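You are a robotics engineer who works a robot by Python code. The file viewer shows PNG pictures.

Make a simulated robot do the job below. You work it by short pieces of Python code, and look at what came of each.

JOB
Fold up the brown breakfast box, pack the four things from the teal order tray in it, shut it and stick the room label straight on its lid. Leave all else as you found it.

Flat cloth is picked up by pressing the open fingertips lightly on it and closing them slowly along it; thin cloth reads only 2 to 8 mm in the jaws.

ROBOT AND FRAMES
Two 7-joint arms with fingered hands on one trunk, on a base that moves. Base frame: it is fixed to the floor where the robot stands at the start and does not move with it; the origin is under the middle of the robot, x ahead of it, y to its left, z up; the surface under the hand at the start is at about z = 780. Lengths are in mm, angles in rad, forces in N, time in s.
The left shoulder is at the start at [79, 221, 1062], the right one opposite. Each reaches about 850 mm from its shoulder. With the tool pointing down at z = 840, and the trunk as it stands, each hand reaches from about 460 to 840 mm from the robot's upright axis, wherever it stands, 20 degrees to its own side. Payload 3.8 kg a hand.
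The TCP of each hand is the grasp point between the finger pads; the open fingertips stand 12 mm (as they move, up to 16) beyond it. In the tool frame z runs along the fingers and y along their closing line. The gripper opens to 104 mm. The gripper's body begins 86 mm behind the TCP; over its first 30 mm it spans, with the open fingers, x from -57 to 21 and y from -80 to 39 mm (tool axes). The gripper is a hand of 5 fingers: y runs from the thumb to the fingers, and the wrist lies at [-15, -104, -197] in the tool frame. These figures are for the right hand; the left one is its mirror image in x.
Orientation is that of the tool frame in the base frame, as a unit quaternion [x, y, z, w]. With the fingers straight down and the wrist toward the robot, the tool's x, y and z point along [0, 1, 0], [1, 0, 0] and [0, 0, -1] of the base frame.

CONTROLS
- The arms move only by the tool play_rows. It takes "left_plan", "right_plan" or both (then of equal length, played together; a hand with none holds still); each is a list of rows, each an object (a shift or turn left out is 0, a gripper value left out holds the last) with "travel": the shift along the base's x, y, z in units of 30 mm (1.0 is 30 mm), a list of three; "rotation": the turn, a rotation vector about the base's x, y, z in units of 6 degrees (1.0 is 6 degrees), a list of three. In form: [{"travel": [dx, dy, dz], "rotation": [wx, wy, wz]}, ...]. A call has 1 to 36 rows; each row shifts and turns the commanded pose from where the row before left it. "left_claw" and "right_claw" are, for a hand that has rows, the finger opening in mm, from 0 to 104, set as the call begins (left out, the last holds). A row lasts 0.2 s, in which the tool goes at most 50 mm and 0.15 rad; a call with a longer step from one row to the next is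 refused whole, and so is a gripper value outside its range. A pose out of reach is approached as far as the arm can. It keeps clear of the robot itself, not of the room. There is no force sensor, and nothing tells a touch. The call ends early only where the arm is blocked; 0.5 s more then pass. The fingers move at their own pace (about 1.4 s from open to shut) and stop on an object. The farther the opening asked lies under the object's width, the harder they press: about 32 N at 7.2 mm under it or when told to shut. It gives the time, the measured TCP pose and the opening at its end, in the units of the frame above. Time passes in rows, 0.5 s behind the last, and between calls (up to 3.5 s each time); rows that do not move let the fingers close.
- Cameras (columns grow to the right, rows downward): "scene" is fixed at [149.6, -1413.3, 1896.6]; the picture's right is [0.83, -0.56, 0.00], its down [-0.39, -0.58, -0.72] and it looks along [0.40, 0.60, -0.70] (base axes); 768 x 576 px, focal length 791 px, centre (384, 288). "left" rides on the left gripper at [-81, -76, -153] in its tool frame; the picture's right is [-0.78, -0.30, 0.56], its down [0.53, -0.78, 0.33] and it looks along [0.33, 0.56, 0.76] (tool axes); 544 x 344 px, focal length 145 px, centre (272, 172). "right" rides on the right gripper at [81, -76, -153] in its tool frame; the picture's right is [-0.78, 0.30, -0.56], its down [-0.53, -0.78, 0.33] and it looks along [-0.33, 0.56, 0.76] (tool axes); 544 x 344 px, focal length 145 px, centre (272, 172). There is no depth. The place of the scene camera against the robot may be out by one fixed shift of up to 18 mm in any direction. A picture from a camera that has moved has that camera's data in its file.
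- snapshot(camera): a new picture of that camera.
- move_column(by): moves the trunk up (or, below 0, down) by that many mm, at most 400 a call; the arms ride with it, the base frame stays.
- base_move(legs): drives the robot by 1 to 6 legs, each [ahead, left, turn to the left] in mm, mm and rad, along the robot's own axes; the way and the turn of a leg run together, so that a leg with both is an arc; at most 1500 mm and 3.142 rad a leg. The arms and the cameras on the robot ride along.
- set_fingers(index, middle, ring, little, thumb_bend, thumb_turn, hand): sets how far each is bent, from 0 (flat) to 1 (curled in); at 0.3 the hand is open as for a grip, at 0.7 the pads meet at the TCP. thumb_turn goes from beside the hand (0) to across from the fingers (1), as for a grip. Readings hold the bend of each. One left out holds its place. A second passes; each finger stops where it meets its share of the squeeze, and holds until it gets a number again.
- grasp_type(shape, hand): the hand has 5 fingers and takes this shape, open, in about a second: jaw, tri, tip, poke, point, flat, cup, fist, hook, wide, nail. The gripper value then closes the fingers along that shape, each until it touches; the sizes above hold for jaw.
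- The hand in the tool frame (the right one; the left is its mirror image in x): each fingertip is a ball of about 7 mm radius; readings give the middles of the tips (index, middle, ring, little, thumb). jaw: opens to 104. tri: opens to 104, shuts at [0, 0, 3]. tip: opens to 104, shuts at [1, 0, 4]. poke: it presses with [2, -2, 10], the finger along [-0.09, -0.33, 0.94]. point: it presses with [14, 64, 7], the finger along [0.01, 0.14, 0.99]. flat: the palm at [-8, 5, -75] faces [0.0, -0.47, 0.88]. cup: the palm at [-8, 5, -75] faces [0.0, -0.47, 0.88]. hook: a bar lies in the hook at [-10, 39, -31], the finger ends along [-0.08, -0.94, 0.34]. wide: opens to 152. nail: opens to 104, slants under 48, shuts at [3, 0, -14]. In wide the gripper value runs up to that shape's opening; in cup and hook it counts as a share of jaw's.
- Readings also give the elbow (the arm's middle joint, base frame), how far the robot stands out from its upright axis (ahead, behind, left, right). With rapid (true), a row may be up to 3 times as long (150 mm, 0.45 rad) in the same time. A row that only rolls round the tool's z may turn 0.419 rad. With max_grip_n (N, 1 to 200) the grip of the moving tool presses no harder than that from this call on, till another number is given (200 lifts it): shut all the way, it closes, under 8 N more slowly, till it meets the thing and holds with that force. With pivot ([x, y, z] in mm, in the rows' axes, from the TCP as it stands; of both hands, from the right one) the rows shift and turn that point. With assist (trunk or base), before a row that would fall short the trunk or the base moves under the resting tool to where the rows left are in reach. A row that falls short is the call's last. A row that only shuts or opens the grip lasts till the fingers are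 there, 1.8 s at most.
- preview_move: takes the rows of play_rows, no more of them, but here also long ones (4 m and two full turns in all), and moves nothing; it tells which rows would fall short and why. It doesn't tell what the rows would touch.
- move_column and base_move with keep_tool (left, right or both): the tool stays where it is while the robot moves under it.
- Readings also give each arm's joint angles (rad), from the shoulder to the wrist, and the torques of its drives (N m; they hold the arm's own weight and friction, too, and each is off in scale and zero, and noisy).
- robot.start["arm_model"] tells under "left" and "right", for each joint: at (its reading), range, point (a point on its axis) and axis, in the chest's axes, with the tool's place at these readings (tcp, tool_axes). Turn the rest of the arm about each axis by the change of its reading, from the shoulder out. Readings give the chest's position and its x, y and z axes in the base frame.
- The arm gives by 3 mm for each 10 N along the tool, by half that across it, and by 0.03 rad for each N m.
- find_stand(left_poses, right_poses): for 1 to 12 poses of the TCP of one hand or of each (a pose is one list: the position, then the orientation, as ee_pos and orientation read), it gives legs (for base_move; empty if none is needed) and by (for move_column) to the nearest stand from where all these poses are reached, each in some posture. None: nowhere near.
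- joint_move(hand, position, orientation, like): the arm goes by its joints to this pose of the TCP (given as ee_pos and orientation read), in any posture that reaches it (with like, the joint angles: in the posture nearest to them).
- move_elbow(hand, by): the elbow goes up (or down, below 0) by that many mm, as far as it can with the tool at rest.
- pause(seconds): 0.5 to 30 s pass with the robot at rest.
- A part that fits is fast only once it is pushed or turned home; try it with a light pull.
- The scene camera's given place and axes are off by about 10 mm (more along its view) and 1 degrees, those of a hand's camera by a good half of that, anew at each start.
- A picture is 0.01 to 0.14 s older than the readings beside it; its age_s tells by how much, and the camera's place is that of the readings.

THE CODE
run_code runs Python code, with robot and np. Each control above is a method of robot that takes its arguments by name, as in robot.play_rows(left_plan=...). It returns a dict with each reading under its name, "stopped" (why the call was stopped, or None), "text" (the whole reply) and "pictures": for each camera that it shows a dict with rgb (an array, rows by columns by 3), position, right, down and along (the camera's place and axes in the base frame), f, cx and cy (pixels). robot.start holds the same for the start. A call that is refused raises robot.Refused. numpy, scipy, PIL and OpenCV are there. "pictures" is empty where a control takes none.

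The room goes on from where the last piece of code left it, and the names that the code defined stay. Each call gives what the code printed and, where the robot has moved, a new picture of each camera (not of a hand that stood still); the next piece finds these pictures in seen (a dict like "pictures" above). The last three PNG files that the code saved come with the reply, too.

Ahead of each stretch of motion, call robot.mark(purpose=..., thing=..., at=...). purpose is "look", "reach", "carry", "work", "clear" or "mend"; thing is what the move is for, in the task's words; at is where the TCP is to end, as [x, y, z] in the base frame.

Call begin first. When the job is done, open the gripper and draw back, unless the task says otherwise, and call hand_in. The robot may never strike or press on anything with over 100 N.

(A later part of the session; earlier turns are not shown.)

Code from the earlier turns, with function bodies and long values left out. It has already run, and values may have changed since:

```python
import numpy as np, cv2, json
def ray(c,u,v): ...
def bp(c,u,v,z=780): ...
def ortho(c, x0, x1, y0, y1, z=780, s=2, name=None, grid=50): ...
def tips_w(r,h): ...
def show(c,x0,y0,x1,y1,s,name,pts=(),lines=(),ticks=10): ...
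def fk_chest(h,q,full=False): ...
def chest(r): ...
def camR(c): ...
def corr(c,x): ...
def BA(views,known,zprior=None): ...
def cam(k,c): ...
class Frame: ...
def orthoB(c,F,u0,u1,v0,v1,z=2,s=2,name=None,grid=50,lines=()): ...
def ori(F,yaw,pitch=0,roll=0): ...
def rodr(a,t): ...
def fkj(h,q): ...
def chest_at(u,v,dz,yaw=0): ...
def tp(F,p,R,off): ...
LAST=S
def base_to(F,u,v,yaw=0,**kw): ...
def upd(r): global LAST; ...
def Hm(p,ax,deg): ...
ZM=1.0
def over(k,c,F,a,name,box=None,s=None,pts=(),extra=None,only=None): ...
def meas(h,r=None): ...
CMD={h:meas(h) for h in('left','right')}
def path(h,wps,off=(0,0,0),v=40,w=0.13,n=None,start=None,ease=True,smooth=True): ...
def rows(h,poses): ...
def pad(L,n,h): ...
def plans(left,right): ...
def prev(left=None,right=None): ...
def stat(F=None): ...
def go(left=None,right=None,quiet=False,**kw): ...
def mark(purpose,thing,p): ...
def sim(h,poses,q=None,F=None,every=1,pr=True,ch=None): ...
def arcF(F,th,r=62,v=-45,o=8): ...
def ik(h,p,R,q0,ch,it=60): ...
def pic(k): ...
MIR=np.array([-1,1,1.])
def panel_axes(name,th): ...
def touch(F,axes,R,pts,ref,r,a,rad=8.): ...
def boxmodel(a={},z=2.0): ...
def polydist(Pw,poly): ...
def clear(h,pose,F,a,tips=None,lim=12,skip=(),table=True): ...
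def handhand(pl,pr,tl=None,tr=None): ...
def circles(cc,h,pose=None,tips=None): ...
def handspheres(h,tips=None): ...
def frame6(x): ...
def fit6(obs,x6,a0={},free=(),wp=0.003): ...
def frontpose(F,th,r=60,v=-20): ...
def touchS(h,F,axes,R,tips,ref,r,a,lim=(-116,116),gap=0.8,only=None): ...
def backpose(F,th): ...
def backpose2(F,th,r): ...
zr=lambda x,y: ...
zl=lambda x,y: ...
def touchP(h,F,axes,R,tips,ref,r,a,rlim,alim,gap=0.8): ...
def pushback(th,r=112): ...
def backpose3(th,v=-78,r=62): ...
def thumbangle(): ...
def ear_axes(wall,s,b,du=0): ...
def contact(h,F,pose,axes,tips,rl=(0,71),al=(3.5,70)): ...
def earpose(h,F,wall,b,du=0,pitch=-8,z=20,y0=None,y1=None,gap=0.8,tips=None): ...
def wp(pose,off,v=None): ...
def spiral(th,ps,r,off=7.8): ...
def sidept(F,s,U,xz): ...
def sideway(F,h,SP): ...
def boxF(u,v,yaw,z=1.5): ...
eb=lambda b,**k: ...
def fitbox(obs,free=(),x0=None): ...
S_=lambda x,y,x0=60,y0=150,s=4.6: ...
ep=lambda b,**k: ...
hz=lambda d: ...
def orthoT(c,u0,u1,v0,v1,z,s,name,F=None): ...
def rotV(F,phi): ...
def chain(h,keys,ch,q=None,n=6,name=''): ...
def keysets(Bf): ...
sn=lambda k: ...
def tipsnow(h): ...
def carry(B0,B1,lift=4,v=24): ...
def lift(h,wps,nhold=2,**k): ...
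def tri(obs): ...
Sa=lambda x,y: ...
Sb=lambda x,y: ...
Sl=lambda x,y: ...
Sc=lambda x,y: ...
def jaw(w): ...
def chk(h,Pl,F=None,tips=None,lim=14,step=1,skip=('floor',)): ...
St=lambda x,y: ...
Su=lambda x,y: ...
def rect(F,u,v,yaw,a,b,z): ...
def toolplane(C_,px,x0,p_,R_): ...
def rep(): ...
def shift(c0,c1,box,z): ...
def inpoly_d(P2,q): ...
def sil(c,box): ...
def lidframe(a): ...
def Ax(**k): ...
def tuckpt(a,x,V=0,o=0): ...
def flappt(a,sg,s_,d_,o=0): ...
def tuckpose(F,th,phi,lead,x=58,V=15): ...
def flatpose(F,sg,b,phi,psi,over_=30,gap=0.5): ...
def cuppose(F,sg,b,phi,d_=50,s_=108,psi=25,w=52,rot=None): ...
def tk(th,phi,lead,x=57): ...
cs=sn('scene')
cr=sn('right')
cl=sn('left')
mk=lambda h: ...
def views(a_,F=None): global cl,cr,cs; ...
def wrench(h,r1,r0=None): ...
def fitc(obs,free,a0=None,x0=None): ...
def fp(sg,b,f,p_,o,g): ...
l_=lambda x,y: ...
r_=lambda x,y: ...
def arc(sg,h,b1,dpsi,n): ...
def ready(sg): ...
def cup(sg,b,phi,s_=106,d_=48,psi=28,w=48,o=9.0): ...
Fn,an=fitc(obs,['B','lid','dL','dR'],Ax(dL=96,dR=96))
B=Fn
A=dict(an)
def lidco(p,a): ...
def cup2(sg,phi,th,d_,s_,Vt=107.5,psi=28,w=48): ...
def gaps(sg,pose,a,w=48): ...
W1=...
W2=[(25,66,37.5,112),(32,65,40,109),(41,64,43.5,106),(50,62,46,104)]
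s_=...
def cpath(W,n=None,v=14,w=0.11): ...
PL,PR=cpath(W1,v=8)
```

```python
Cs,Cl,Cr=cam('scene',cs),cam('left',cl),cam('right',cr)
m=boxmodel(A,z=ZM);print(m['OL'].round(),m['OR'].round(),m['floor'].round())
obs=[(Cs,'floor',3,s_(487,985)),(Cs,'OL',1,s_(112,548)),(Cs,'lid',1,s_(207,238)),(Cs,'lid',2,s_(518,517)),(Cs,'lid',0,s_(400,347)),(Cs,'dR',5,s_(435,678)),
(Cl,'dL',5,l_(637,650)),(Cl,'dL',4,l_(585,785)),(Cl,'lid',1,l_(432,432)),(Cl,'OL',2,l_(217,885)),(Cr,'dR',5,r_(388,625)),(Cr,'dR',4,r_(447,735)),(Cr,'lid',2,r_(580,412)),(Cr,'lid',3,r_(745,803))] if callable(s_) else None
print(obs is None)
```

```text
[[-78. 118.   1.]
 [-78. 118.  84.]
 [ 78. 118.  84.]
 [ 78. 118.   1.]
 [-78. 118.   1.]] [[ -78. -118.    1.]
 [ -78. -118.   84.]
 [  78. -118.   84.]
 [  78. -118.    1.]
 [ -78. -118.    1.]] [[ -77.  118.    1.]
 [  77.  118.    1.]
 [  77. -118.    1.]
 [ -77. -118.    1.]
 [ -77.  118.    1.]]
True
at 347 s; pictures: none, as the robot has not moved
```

```python
print(l_(0,0),l_(440,440),r_(0,0))
o0=np.array(l_(0,0))-[170,80]
s_=lambda x,y:(170+x/4.2+o0[0],190+y/4.2+o0[1])
obs=[(Cs,'floor',2+0*1,None)][:0]+[(Cs,'floor',3,s_(487,985)),(Cs,'OL',1,s_(112,548)),(Cs,'lid',1,s_(207,238)),(Cs,'lid',2,s_(518,517)),(Cs,'lid',0,s_(400,347)),(Cs,'dR',5,s_(435,678)),
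(Cl,'dL',5,l_(637,650)),(Cl,'dL',4,l_(585,785)),(Cl,'lid',1,l_(432,432)),(Cl,'OL',2,l_(217,885)),(Cr,'dR',5,r_(388,625)),(Cr,'dR',4,r_(447,735)),(Cr,'lid',2,r_(580,412)),(Cr,'lid',3,r_(745,803)),(Cr,'OR',2,r_(773,822)),(Cl,'OR',1,l_(740,632)),(Cr,'OL',1,r_(290,612))]
Fn,an=fitc(obs,['B','lid','dL','dR','tilt'],Ax(dL=100,dR=100,lid=20,tilt=-5,piv=-77))
views(an,Fn)
for h in('left','right'):
    hh,s,n=lidframe(an);q=Fn.l(tips_w(LAST,h))-hh;print(np.c_[q@n,q@s,q[:,1]].round(1).tolist())
```

```text
(170.0, 80.0) (270.0, 180.0) (144.0, 80.0)
u v yaw [ 129.  -160.9   -1.5] {'B': np.float64(92.8), 'lid': np.float64(22.0), 'dL': np.float64(106.1), 'dR': np.float64(99.9), 'tilt': np.float64(-9.5)} res [0.5 0.8 2.6 0.5 3.2 1.8 1.2 5.8 0.9 0.4 0.9 6.4 1.  0.8 0.4 1.3 0.9]
[[-6.2, 141.5, 74.2], [-15.4, 128.0, 74.3], [-26.2, 114.7, 76.1], [-40.7, 105.7, 86.8], [35.6, 106.7, 105.5]]
[[-5.2, 143.2, -78.8], [-14.2, 129.3, -79.7], [-24.8, 117.6, -82.8], [-39.3, 107.7, -92.6], [37.5, 109.3, -108.4]]
at 347 s; pictures: a.png, b.png, c.png
```

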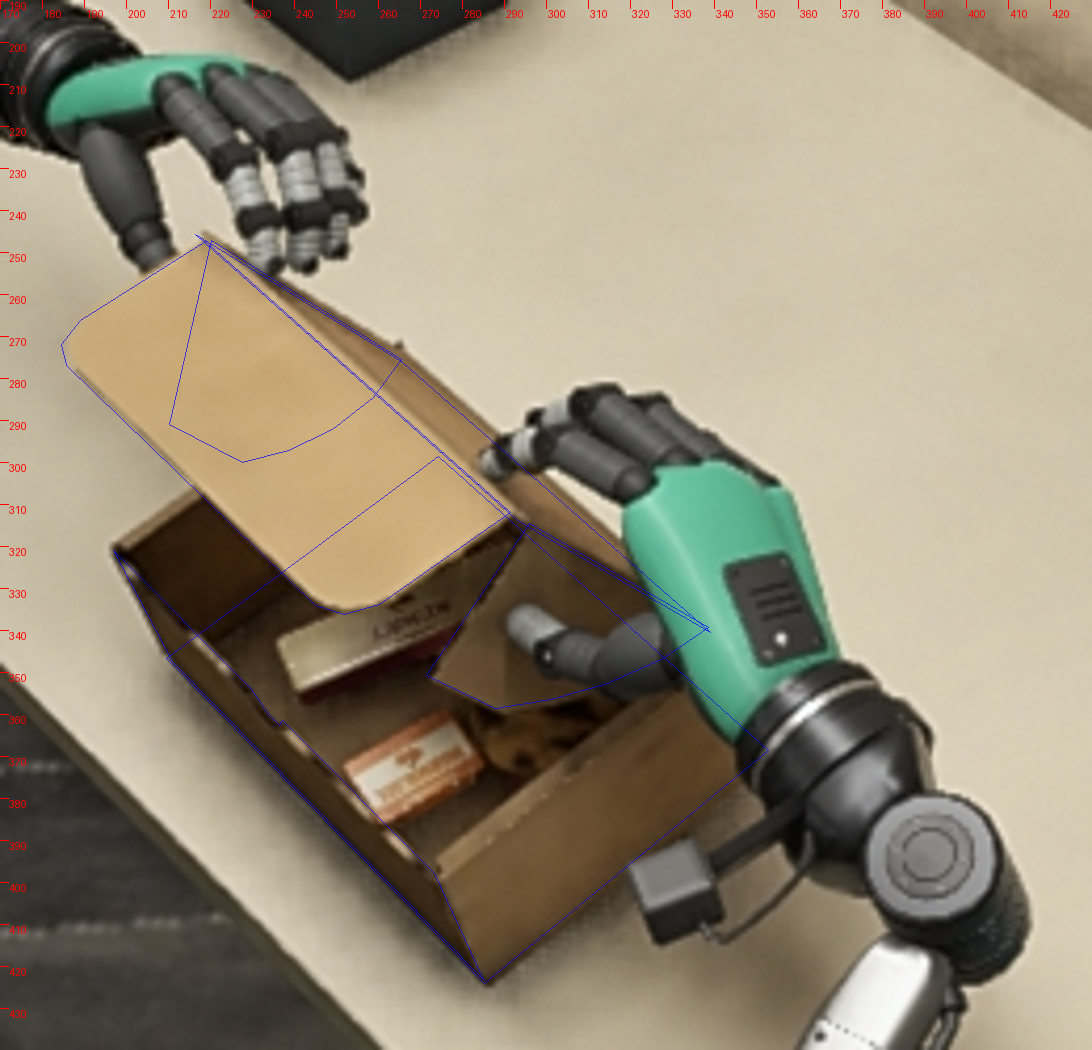

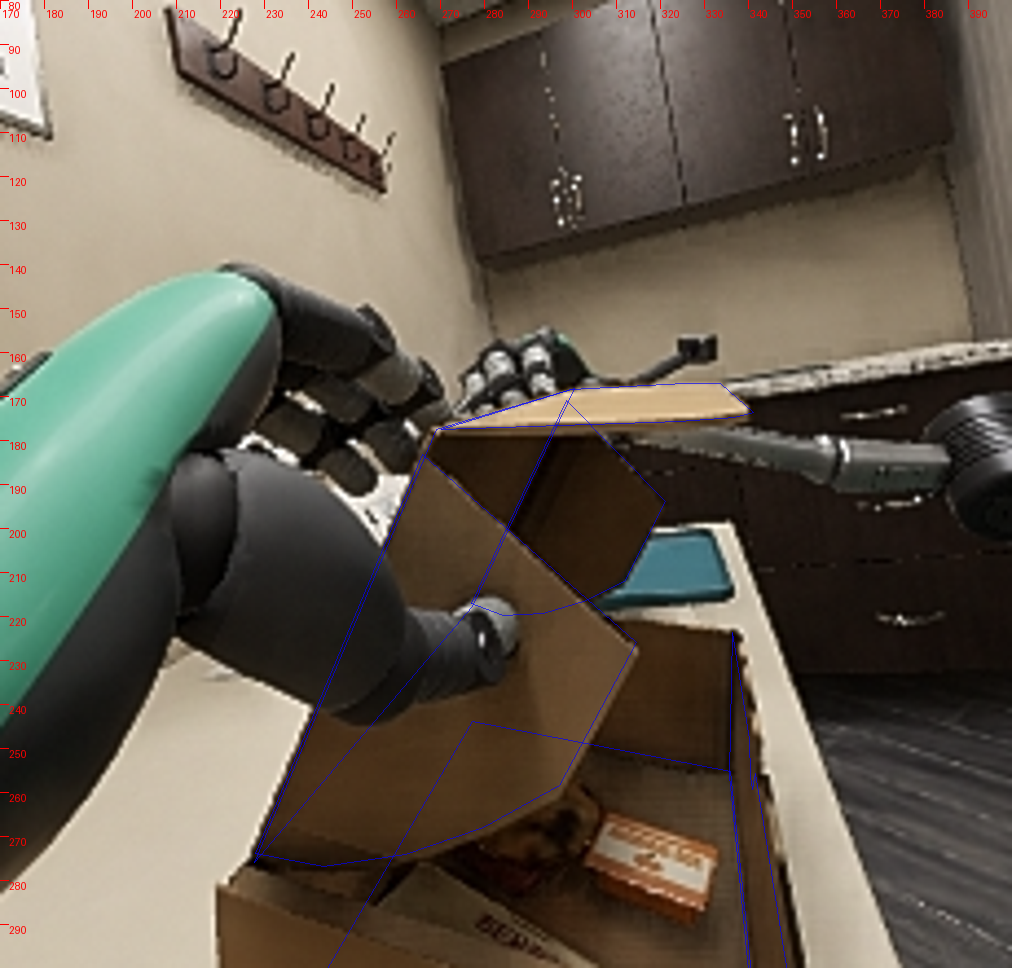

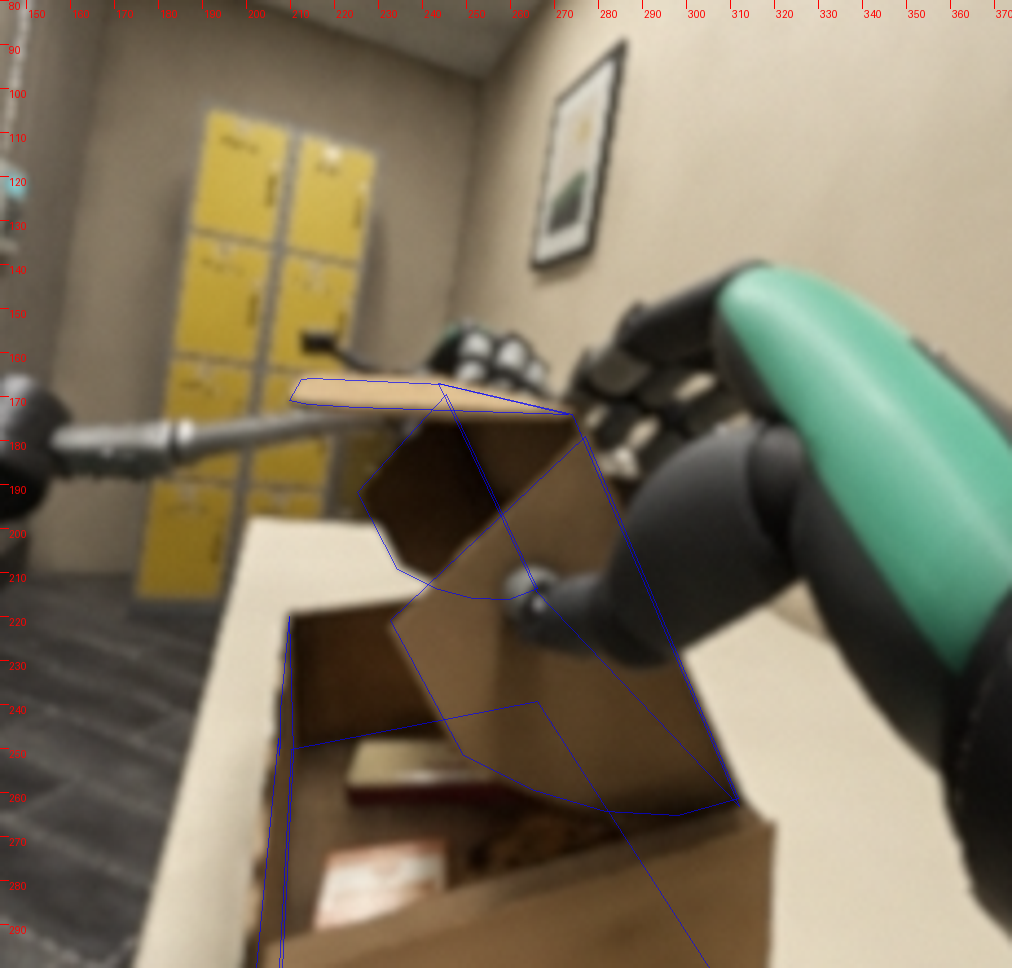

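```python
B26=Fn;B=Fn;A=dict(an);A['tilt']=0.;A['piv']=-77;A['B']=93.0
def cup2(sg,phi,th,dd,ss,Vt=106,psi=28,w=48,tilt=0):
    m=MIR if sg>0 else np.ones(3);a=Ax(lid=phi,tilt=tilt);h,s,n=lidframe(a);R=rotV(B,th)@ori(B,-sg*psi,0,-sg*90)
    return B.w(h+s*ss+n*dd+[0,sg*Vt,0])-R@(jaw(w)[4]*m),R
def cpath(W,n=None,v=14,w=0.11):
    out=[]
    for h,sg in(('left',1),('right',-1)):
        m=MIR if sg>0 else np.ones(3);off=jaw(48)[4]*m;wp=[]
        for tl,phi,th,dd,ss in W:
            p,R=cup2(sg,phi,th,dd,ss,106,tilt=tl);wp.append((p+R@off,R,v))
        out.append(path(h,wp,off=off,w=w,n=n))
    if len(out[0])!=len(out[1]): return cpath(W,max(len(out[0]),len(out[1])),v,w)
    return out
W2=[(-4,33,65,39.5,106),(0,43,64,43.5,104),(0,50,62,46,103)]
for tl,phi,th,dd,ss in W2:
    q=cup2(-1,phi,th,dd,ss,106,tilt=tl);a=Ax(lid=phi,tilt=tl,dL=99,dR=99);g,c=gaps(-1,q,a);print(tl,phi,th,dd,ss,g.round(1),c[:3,:2].round().tolist(),B.l(q[0]).round(),'|',clear('right',q,B,a,jaw(48),lim=22,table=True,skip=('lid','tuck','dR')))
PL,PR=cpath(W2,v=8)
print(len(PL),B.l(CMD['right'][0]).round(),[B.l(q[0]).round().tolist() for q in PR])
t=robot.preview_move(**plans(PL,PR))['text'];print(t[:100])
if 'every row is in reach' in t:
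    robot.mark(purpose='work',thing='lid of the breakfast box (lower it with the dust flaps held in)',at=PR[-1][0].tolist())
    r=go(PL,PR,quiet=True);stat(B)
    views(Ax(lid=50,dL=100,dR=100),B)
```

```text
-4 33 65 39.5 106 [-0.6  6.3 15.9 27.9] [[-7.0, 134.0], [-14.0, 119.0], [-24.0, 105.0]] [-20. -94. 176.] | 
0 43 64 43.5 104 [-1.5  3.5 11.3 22. ] [[-6.0, 126.0], [-11.0, 110.0], [-19.0, 95.0]] [-20. -94. 151.] | 
0 50 62 46 103 [-1.2  1.4  6.6 15.4] [[-7.0, 117.0], [-9.0, 101.0], [-14.0, 84.0]] [-24. -94. 134.] | thT/IR:17 thT/OR:19 th/OR:22
10 [-23. -96. 203.] [[-22.0, -96.0, 199.0], [-21.0, -95.0, 192.0], [-20.0, -94.0, 184.0], [-20.0, -94.0, 176.0], [-20.0, -94.0, 169.0], [-20.0, -94.0, 161.0], [-20.0, -94.0, 153.0], [-20.0, -94.0, 146.0], [-22.0, -94.0, 138.0], [-24.0, -94.0, 134.0]]
every row is in reach
left fingertips at the last pose, as now bent (base frame): [[486.0, -458.0, 9
left tcp [-24.6  93.9 135.8] err [-0.7  0.2  1.4] rot [-0.1 -0.4  0.2] w 48.3 bend [0.52, 0.52, 0.51, 0.51, 0.5, 1.0] 
   q [0.934, 0.529, -0.422, 1.232, 2.349, -1.337, -0.939] elb [-339.  345.   96.] 
   tips [[-17.7, 75.8, 160.7], [-3.0, 76.0, 153.7], [13.1, 77.8, 147.8], [30.1, 88.6, 147.3], [-37.8, 106.9, 108.5]]
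right tcp [-24.2 -95.  134.8] err [-0.3 -1.3  0.4] rot [-0.1  0.1  0. ] w 47.6 bend [0.52, 0.51, 0.52, 0.51, 0.51, 1.0] 
   q [0.864, 0.546, -0.393, 1.342, 2.323, -1.241, -0.906] elb [-333. -378.   84.] 
   tips [[-17.2, -76.5, 159.6], [-2.5, -77.1, 152.0], [12.6, -80.0, 147.2], [30.3, -89.6, 145.9], [-37.4, -107.7, 108.8]]
at 350 s; pictures: scene, right, left, a.png, b.png, c.png
```

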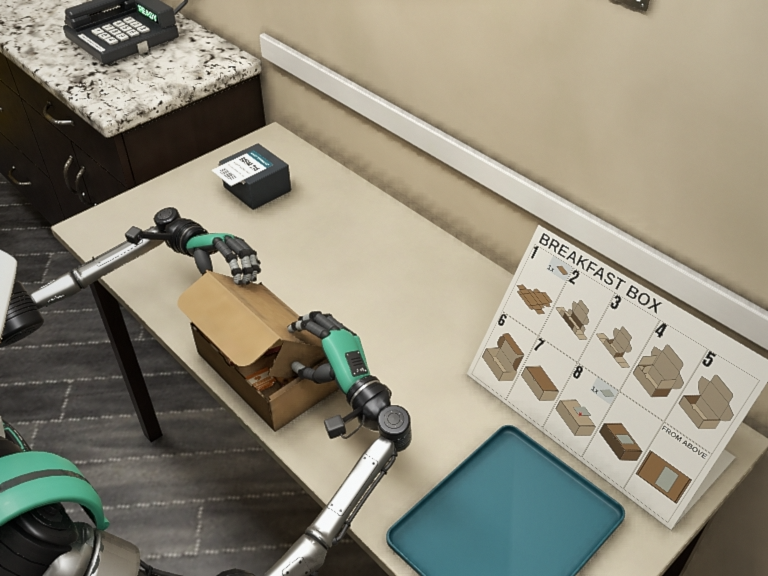

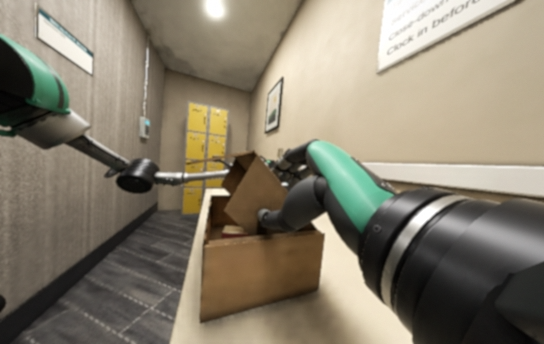

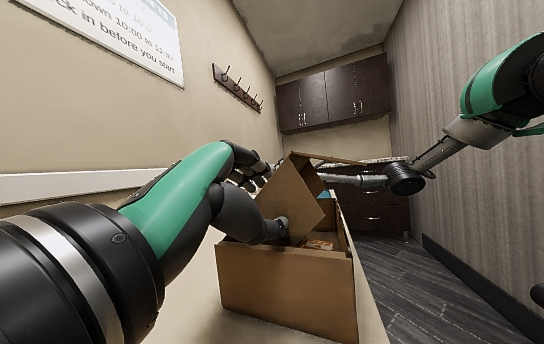

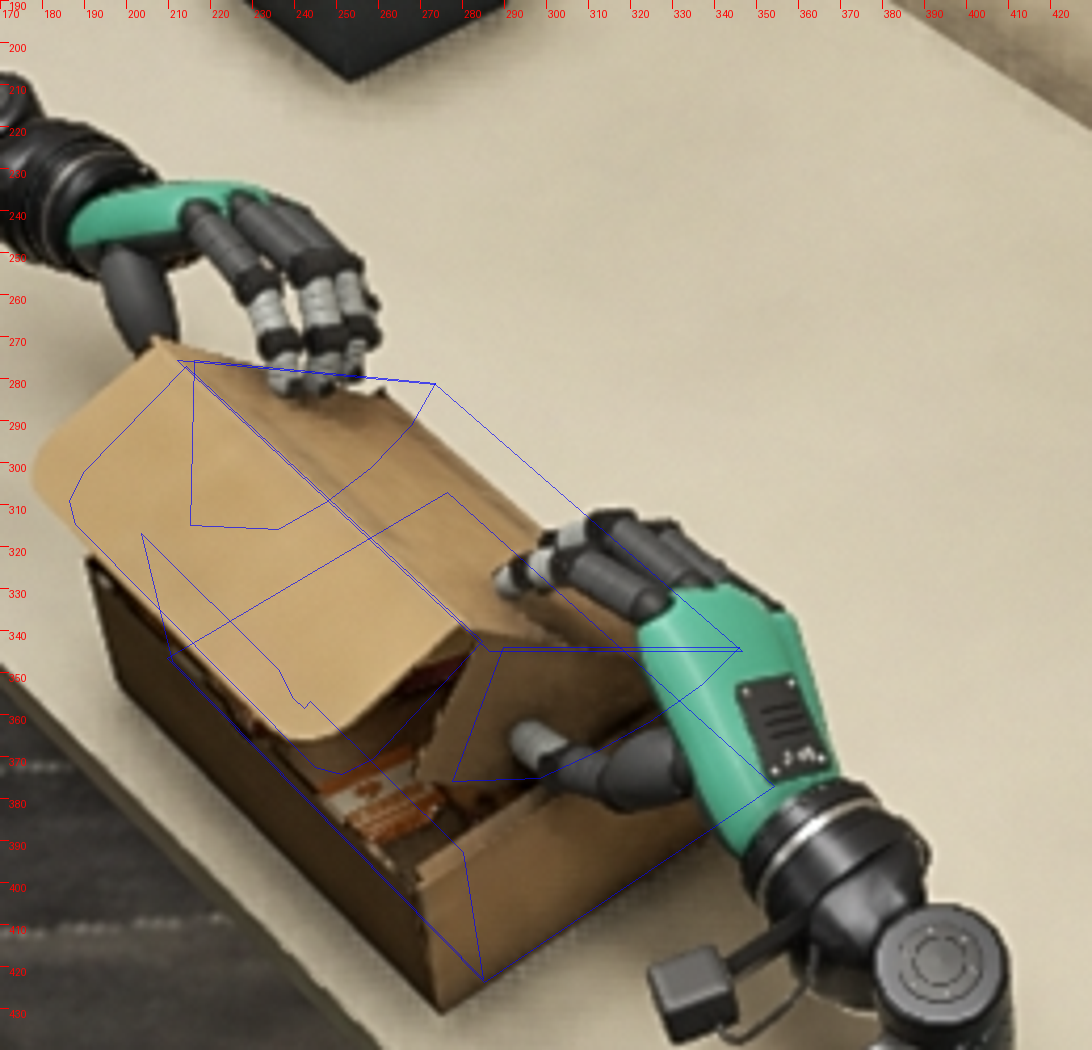

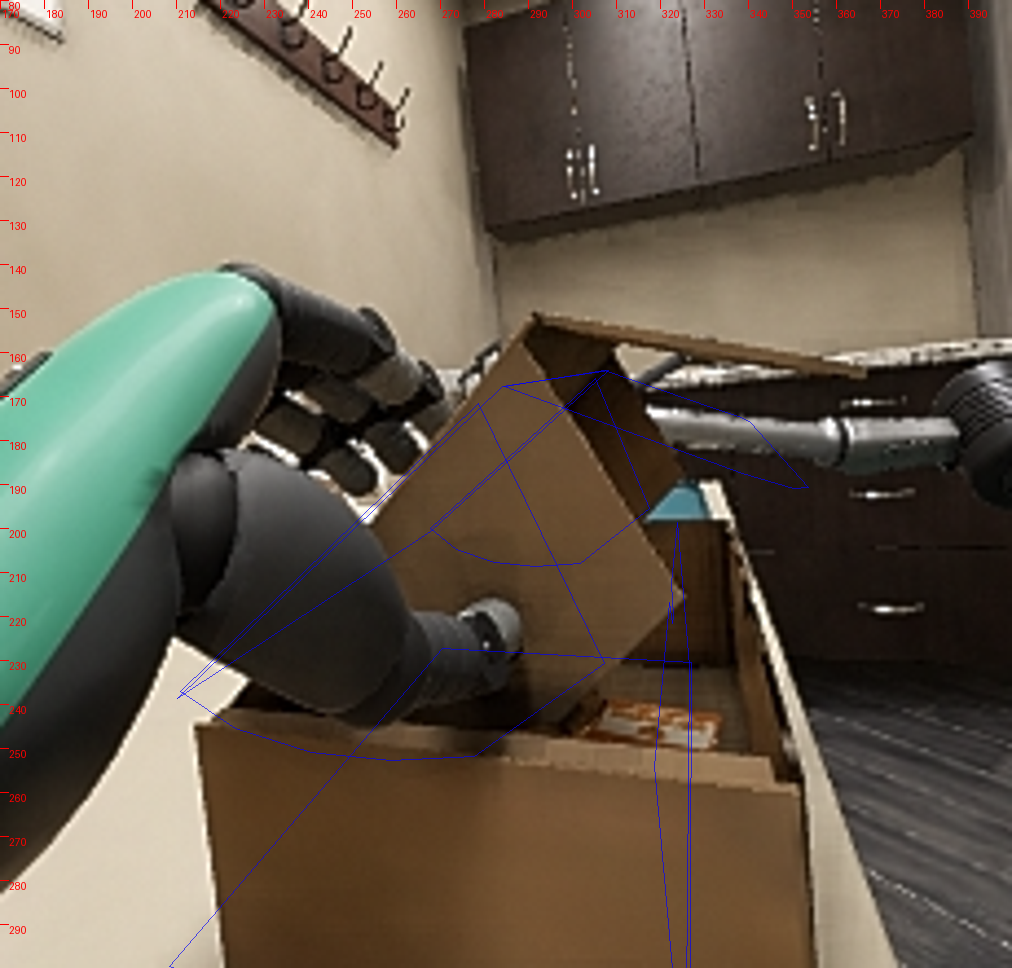

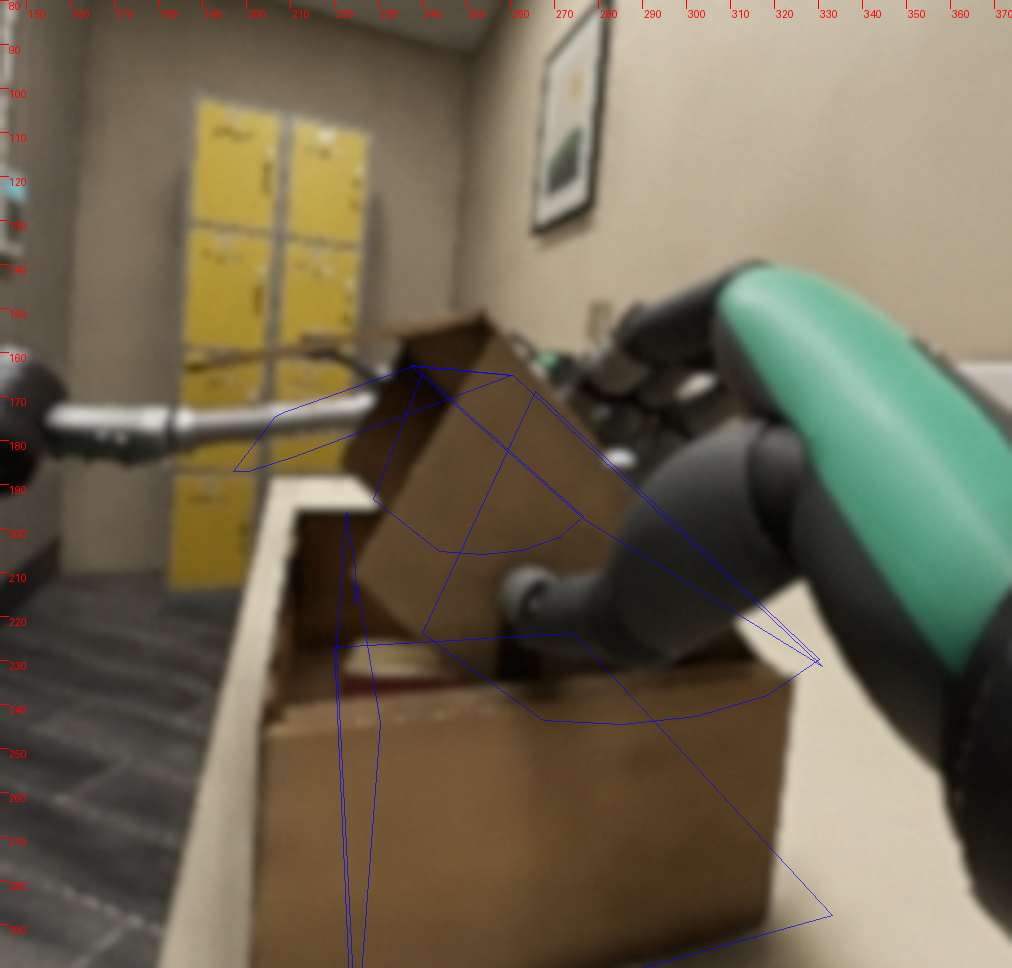

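```python
Cs,Cl,Cr=cam('scene',cs),cam('left',cl),cam('right',cr)
obs=[(Cs,'floor',3,s_(443,1015)),(Cs,'floor',0,s_(120,688)),(Cs,'OL',1,s_(87,560)),(Cs,'OR',1,s_(420,890)),(Cs,'lid',1,s_(156,340)),(Cs,'lid',2,s_(480,628)),(Cs,'dR',5,s_(412,775)),
(Cl,'dL',5,l_(686,597)),(Cl,'lid',1,l_(535,315)),(Cl,'OL',2,l_(195,727)),(Cl,'OL',1,l_(800,795)),(Cr,'dR',5,r_(352,577)),(Cr,'lid',2,r_(484,313)),(Cr,'OR',2,r_(795,680)),(Cr,'OR',1,r_(262,738)),(Cr,'floor',2,r_(768,918)),(Cl,'OR',1,l_(730,520)),(Cr,'OL',1,r_(295,512))]
Fn,an=fitc(obs,['B','lid','dL','dR','tilt'],Ax(dL=100,dR=100,lid=40,tilt=-1,piv=-77))
views(an,Fn)
for h in('left','right'):
    hh,s,n=lidframe(an);q=Fn.l(tips_w(LAST,h))-hh;print(np.c_[q@n,q@s,q[:,1]].round(1).tolist())
stat(Fn)
```

```text
u v yaw [ 103.5 -158.2   -0.8] {'B': np.float64(91.3), 'lid': np.float64(43.8), 'dL': np.float64(100.8), 'dR': np.float64(98.2), 'tilt': np.float64(-0.1)} res [1.7 1.4 1.7 1.7 2.3 3.5 1.3 0.7 0.3 0.9 1.1 1.5 1.2 0.4 1.6 1.8 1.1 0.2]
[[-7.6, 100.8, 73.6], [-13.0, 85.4, 73.6], [-20.1, 69.8, 75.3], [-31.8, 57.3, 85.8], [43.3, 78.0, 105.0]]
[[-5.8, 101.0, -78.6], [-10.7, 85.2, -79.5], [-17.9, 71.1, -82.6], [-29.3, 57.7, -92.3], [44.8, 79.9, -109.5]]
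left tcp [  2.1  91.9 135.8] err [-0.7  0.2  1.4] rot [-0.1 -0.4  0.2] w 48.3 bend [0.52, 0.52, 0.51, 0.51, 0.5, 1.0] 
   q [0.934, 0.529, -0.422, 1.232, 2.349, -1.337, -0.939] elb [-309.  347.   96.] 
   tips [[8.7, 73.6, 160.7], [23.5, 73.6, 153.7], [39.6, 75.3, 147.8], [56.7, 85.8, 147.3], [-10.9, 105.0, 108.5]]
right tcp [  0.1 -97.1 134.8] err [-0.3 -1.3  0.4] rot [-0.1  0.1  0. ] w 47.6 bend [0.52, 0.51, 0.52, 0.51, 0.51, 1.0] 
   q [0.864, 0.546, -0.393, 1.342, 2.323, -1.241, -0.906] elb [-312. -376.   84.] 
   tips [[7.3, -78.6, 159.6], [22.0, -79.5, 152.0], [37.1, -82.6, 147.2], [54.6, -92.3, 145.9], [-13.3, -109.5, 108.8]]
at 350 s; pictures: a.png, b.png, c.png
```

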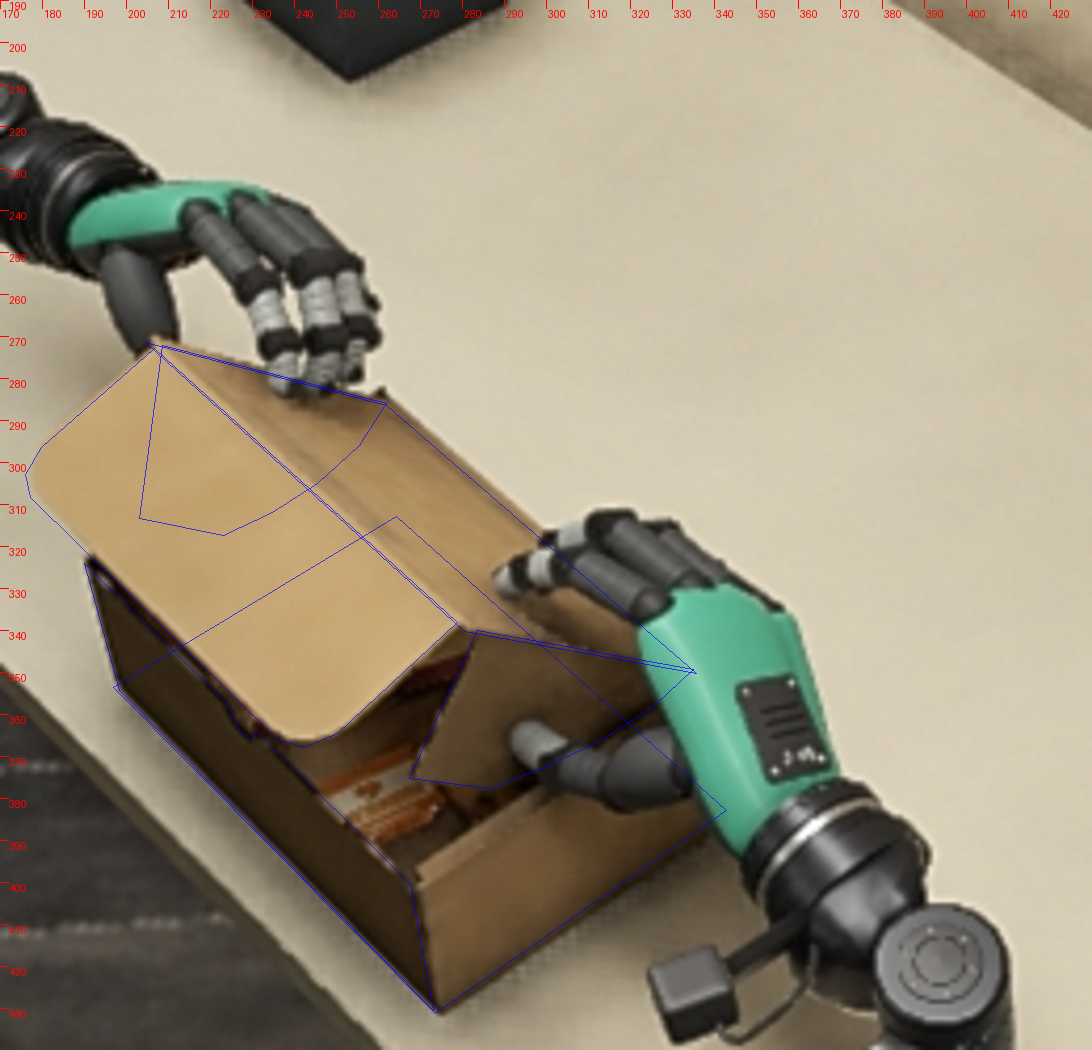

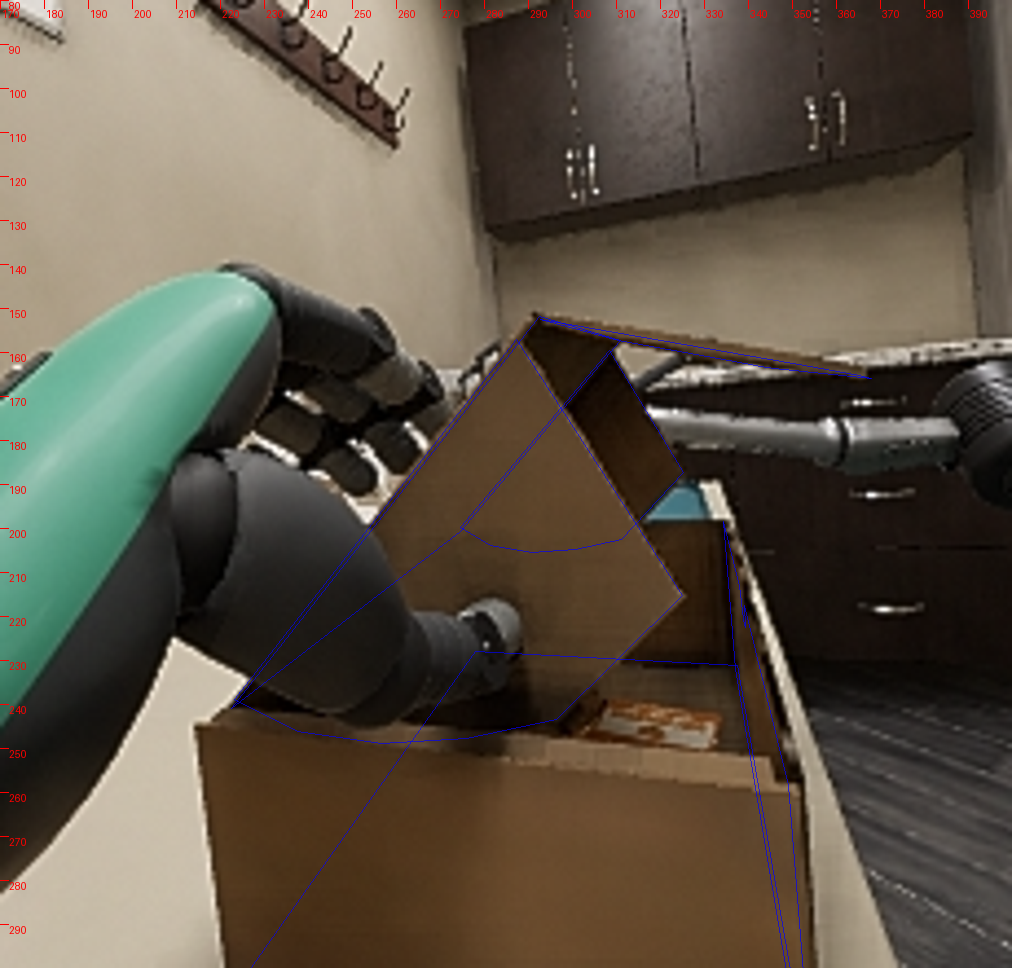

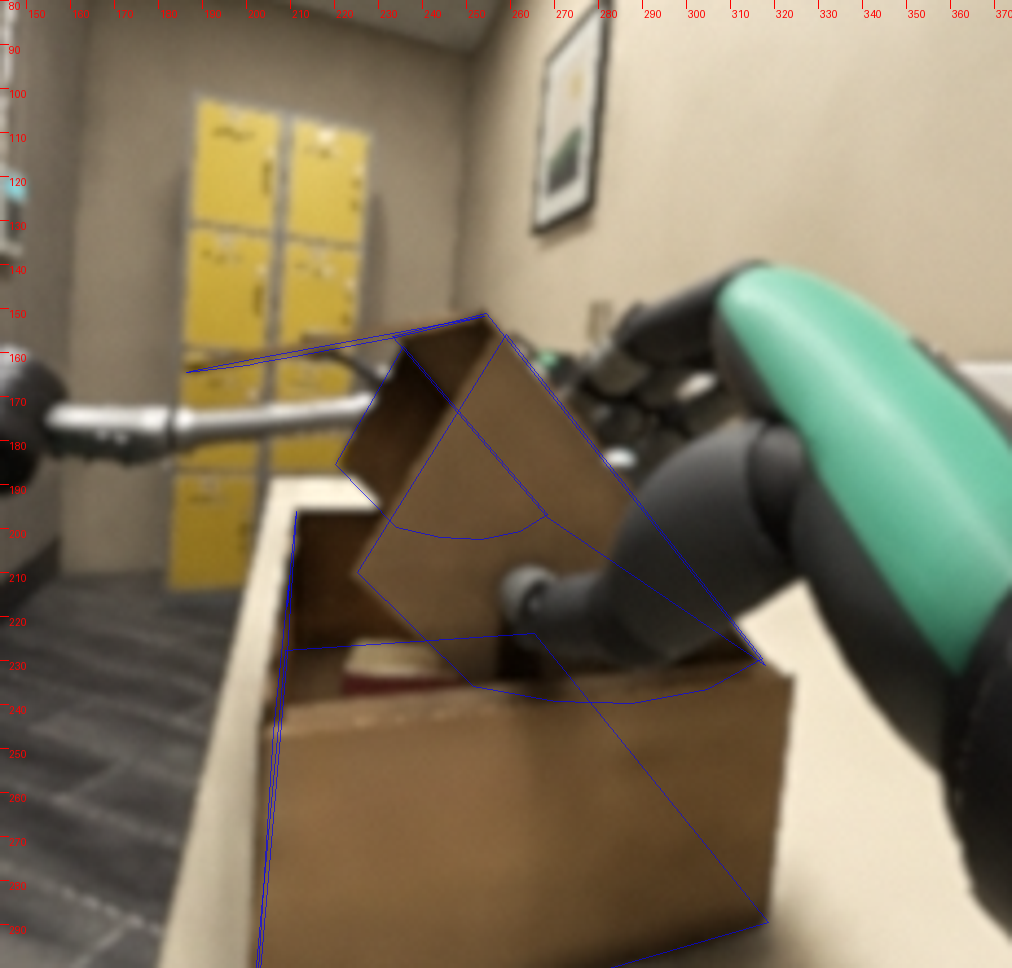

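```python
B27=Fn;B=Fn;A=dict(an);A['tilt']=0.
def cup3(sg,U,V,z,th=62,psi=28,w=48):
    m=MIR if sg>0 else np.ones(3);R=rotV(B,th)@ori(B,-sg*psi,0,-sg*90)
    return B.w([U,sg*V,z])-R@(jaw(w)[4]*m),R
ql,qr=cup3(1,-15,112,89.5),cup3(-1,-15,112,91.5)
for e in(38,36,34,32):
    a=Ax(lid=90-e-(A['B']-90));print(e,gaps(1,ql,a)[0].round(1),gaps(1,ql,a)[1][[0,4]].round().tolist())
print(clear('left',ql,B,Ax(lid=55,dL=93,dR=93),jaw(48)*MIR,lim=15,skip=('lid','tuck')))
qlm,qrm=cup3(1,-12.5,107.5,99),cup3(-1,-13,109,100)
PL=path('left',[qlm,ql],v=5,n=6);PR=path('right',[qrm,qr],v=5,n=6)
t=robot.preview_move(**plans(PL,PR))['text'];print(t[:30])
if 'every row is in reach' in t:
    robot.mark(purpose='work',thing='lid of the breakfast box (lower it, steady the box)',at=PL[-1][0].tolist())
    r=go(PL,PR,quiet=True);stat(B)
    views(Ax(lid=55,dL=93,dR=93),B)
```

```text
38 [-6.6 -3.8  1.7 10.8] [[-1.0, 89.0, 82.0], [51.0, 74.0, 112.0]]
36 [-3.5 -1.2  3.7 12.3] [[-4.0, 89.0, 82.0], [49.0, 76.0, 112.0]]
34 [-0.4  1.3  5.7 13.8] [[-7.0, 89.0, 82.0], [46.0, 78.0, 112.0]]
32 [ 2.7  3.9  7.6 15.3] [[-10.0, 89.0, 82.0], [43.0, 79.0, 112.0]]
thT/IL:-3 thT/dL:-1 thT/OL:-1 th/OL:3 th/IL:7 thT/eFL:9 th/dL:10
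every row is in reach
left fin
left tcp [ -3.3  99.3 116.6] err [-1.7 -0.4  1.9] rot [ 0.2 -0.1 -0.2] w 48.1 bend [0.5, 0.51, 0.51, 0.51, 0.52, 1.0] 
   q [0.902, 0.548, -0.429, 1.229, 2.368, -1.34, -0.977] elb [-319.  351.   90.] 
   tips [[4.6, 80.3, 142.2], [18.3, 80.8, 135.5], [34.3, 82.9, 128.3], [51.4, 93.5, 127.9], [-15.3, 111.8, 94.3]]
right tcp [  -1.5 -101.2  117.3] err [ 0.1 -1.4  0.6] rot [ 0.1  0.  -0.4] w 47.0 bend [0.51, 0.51, 0.52, 0.51, 0.52, 1.0] 
   q [0.845, 0.536, -0.386, 1.312, 2.323, -1.271, -0.944] elb [-313. -375.   83.] 
   tips [[4.4, -81.5, 143.9], [20.3, -83.5, 134.6], [35.4, -86.5, 129.8], [53.0, -96.2, 128.5], [-14.5, -112.8, 94.3]]
at 352 s; pictures: scene, right, left, a.png, b.png, c.png
```

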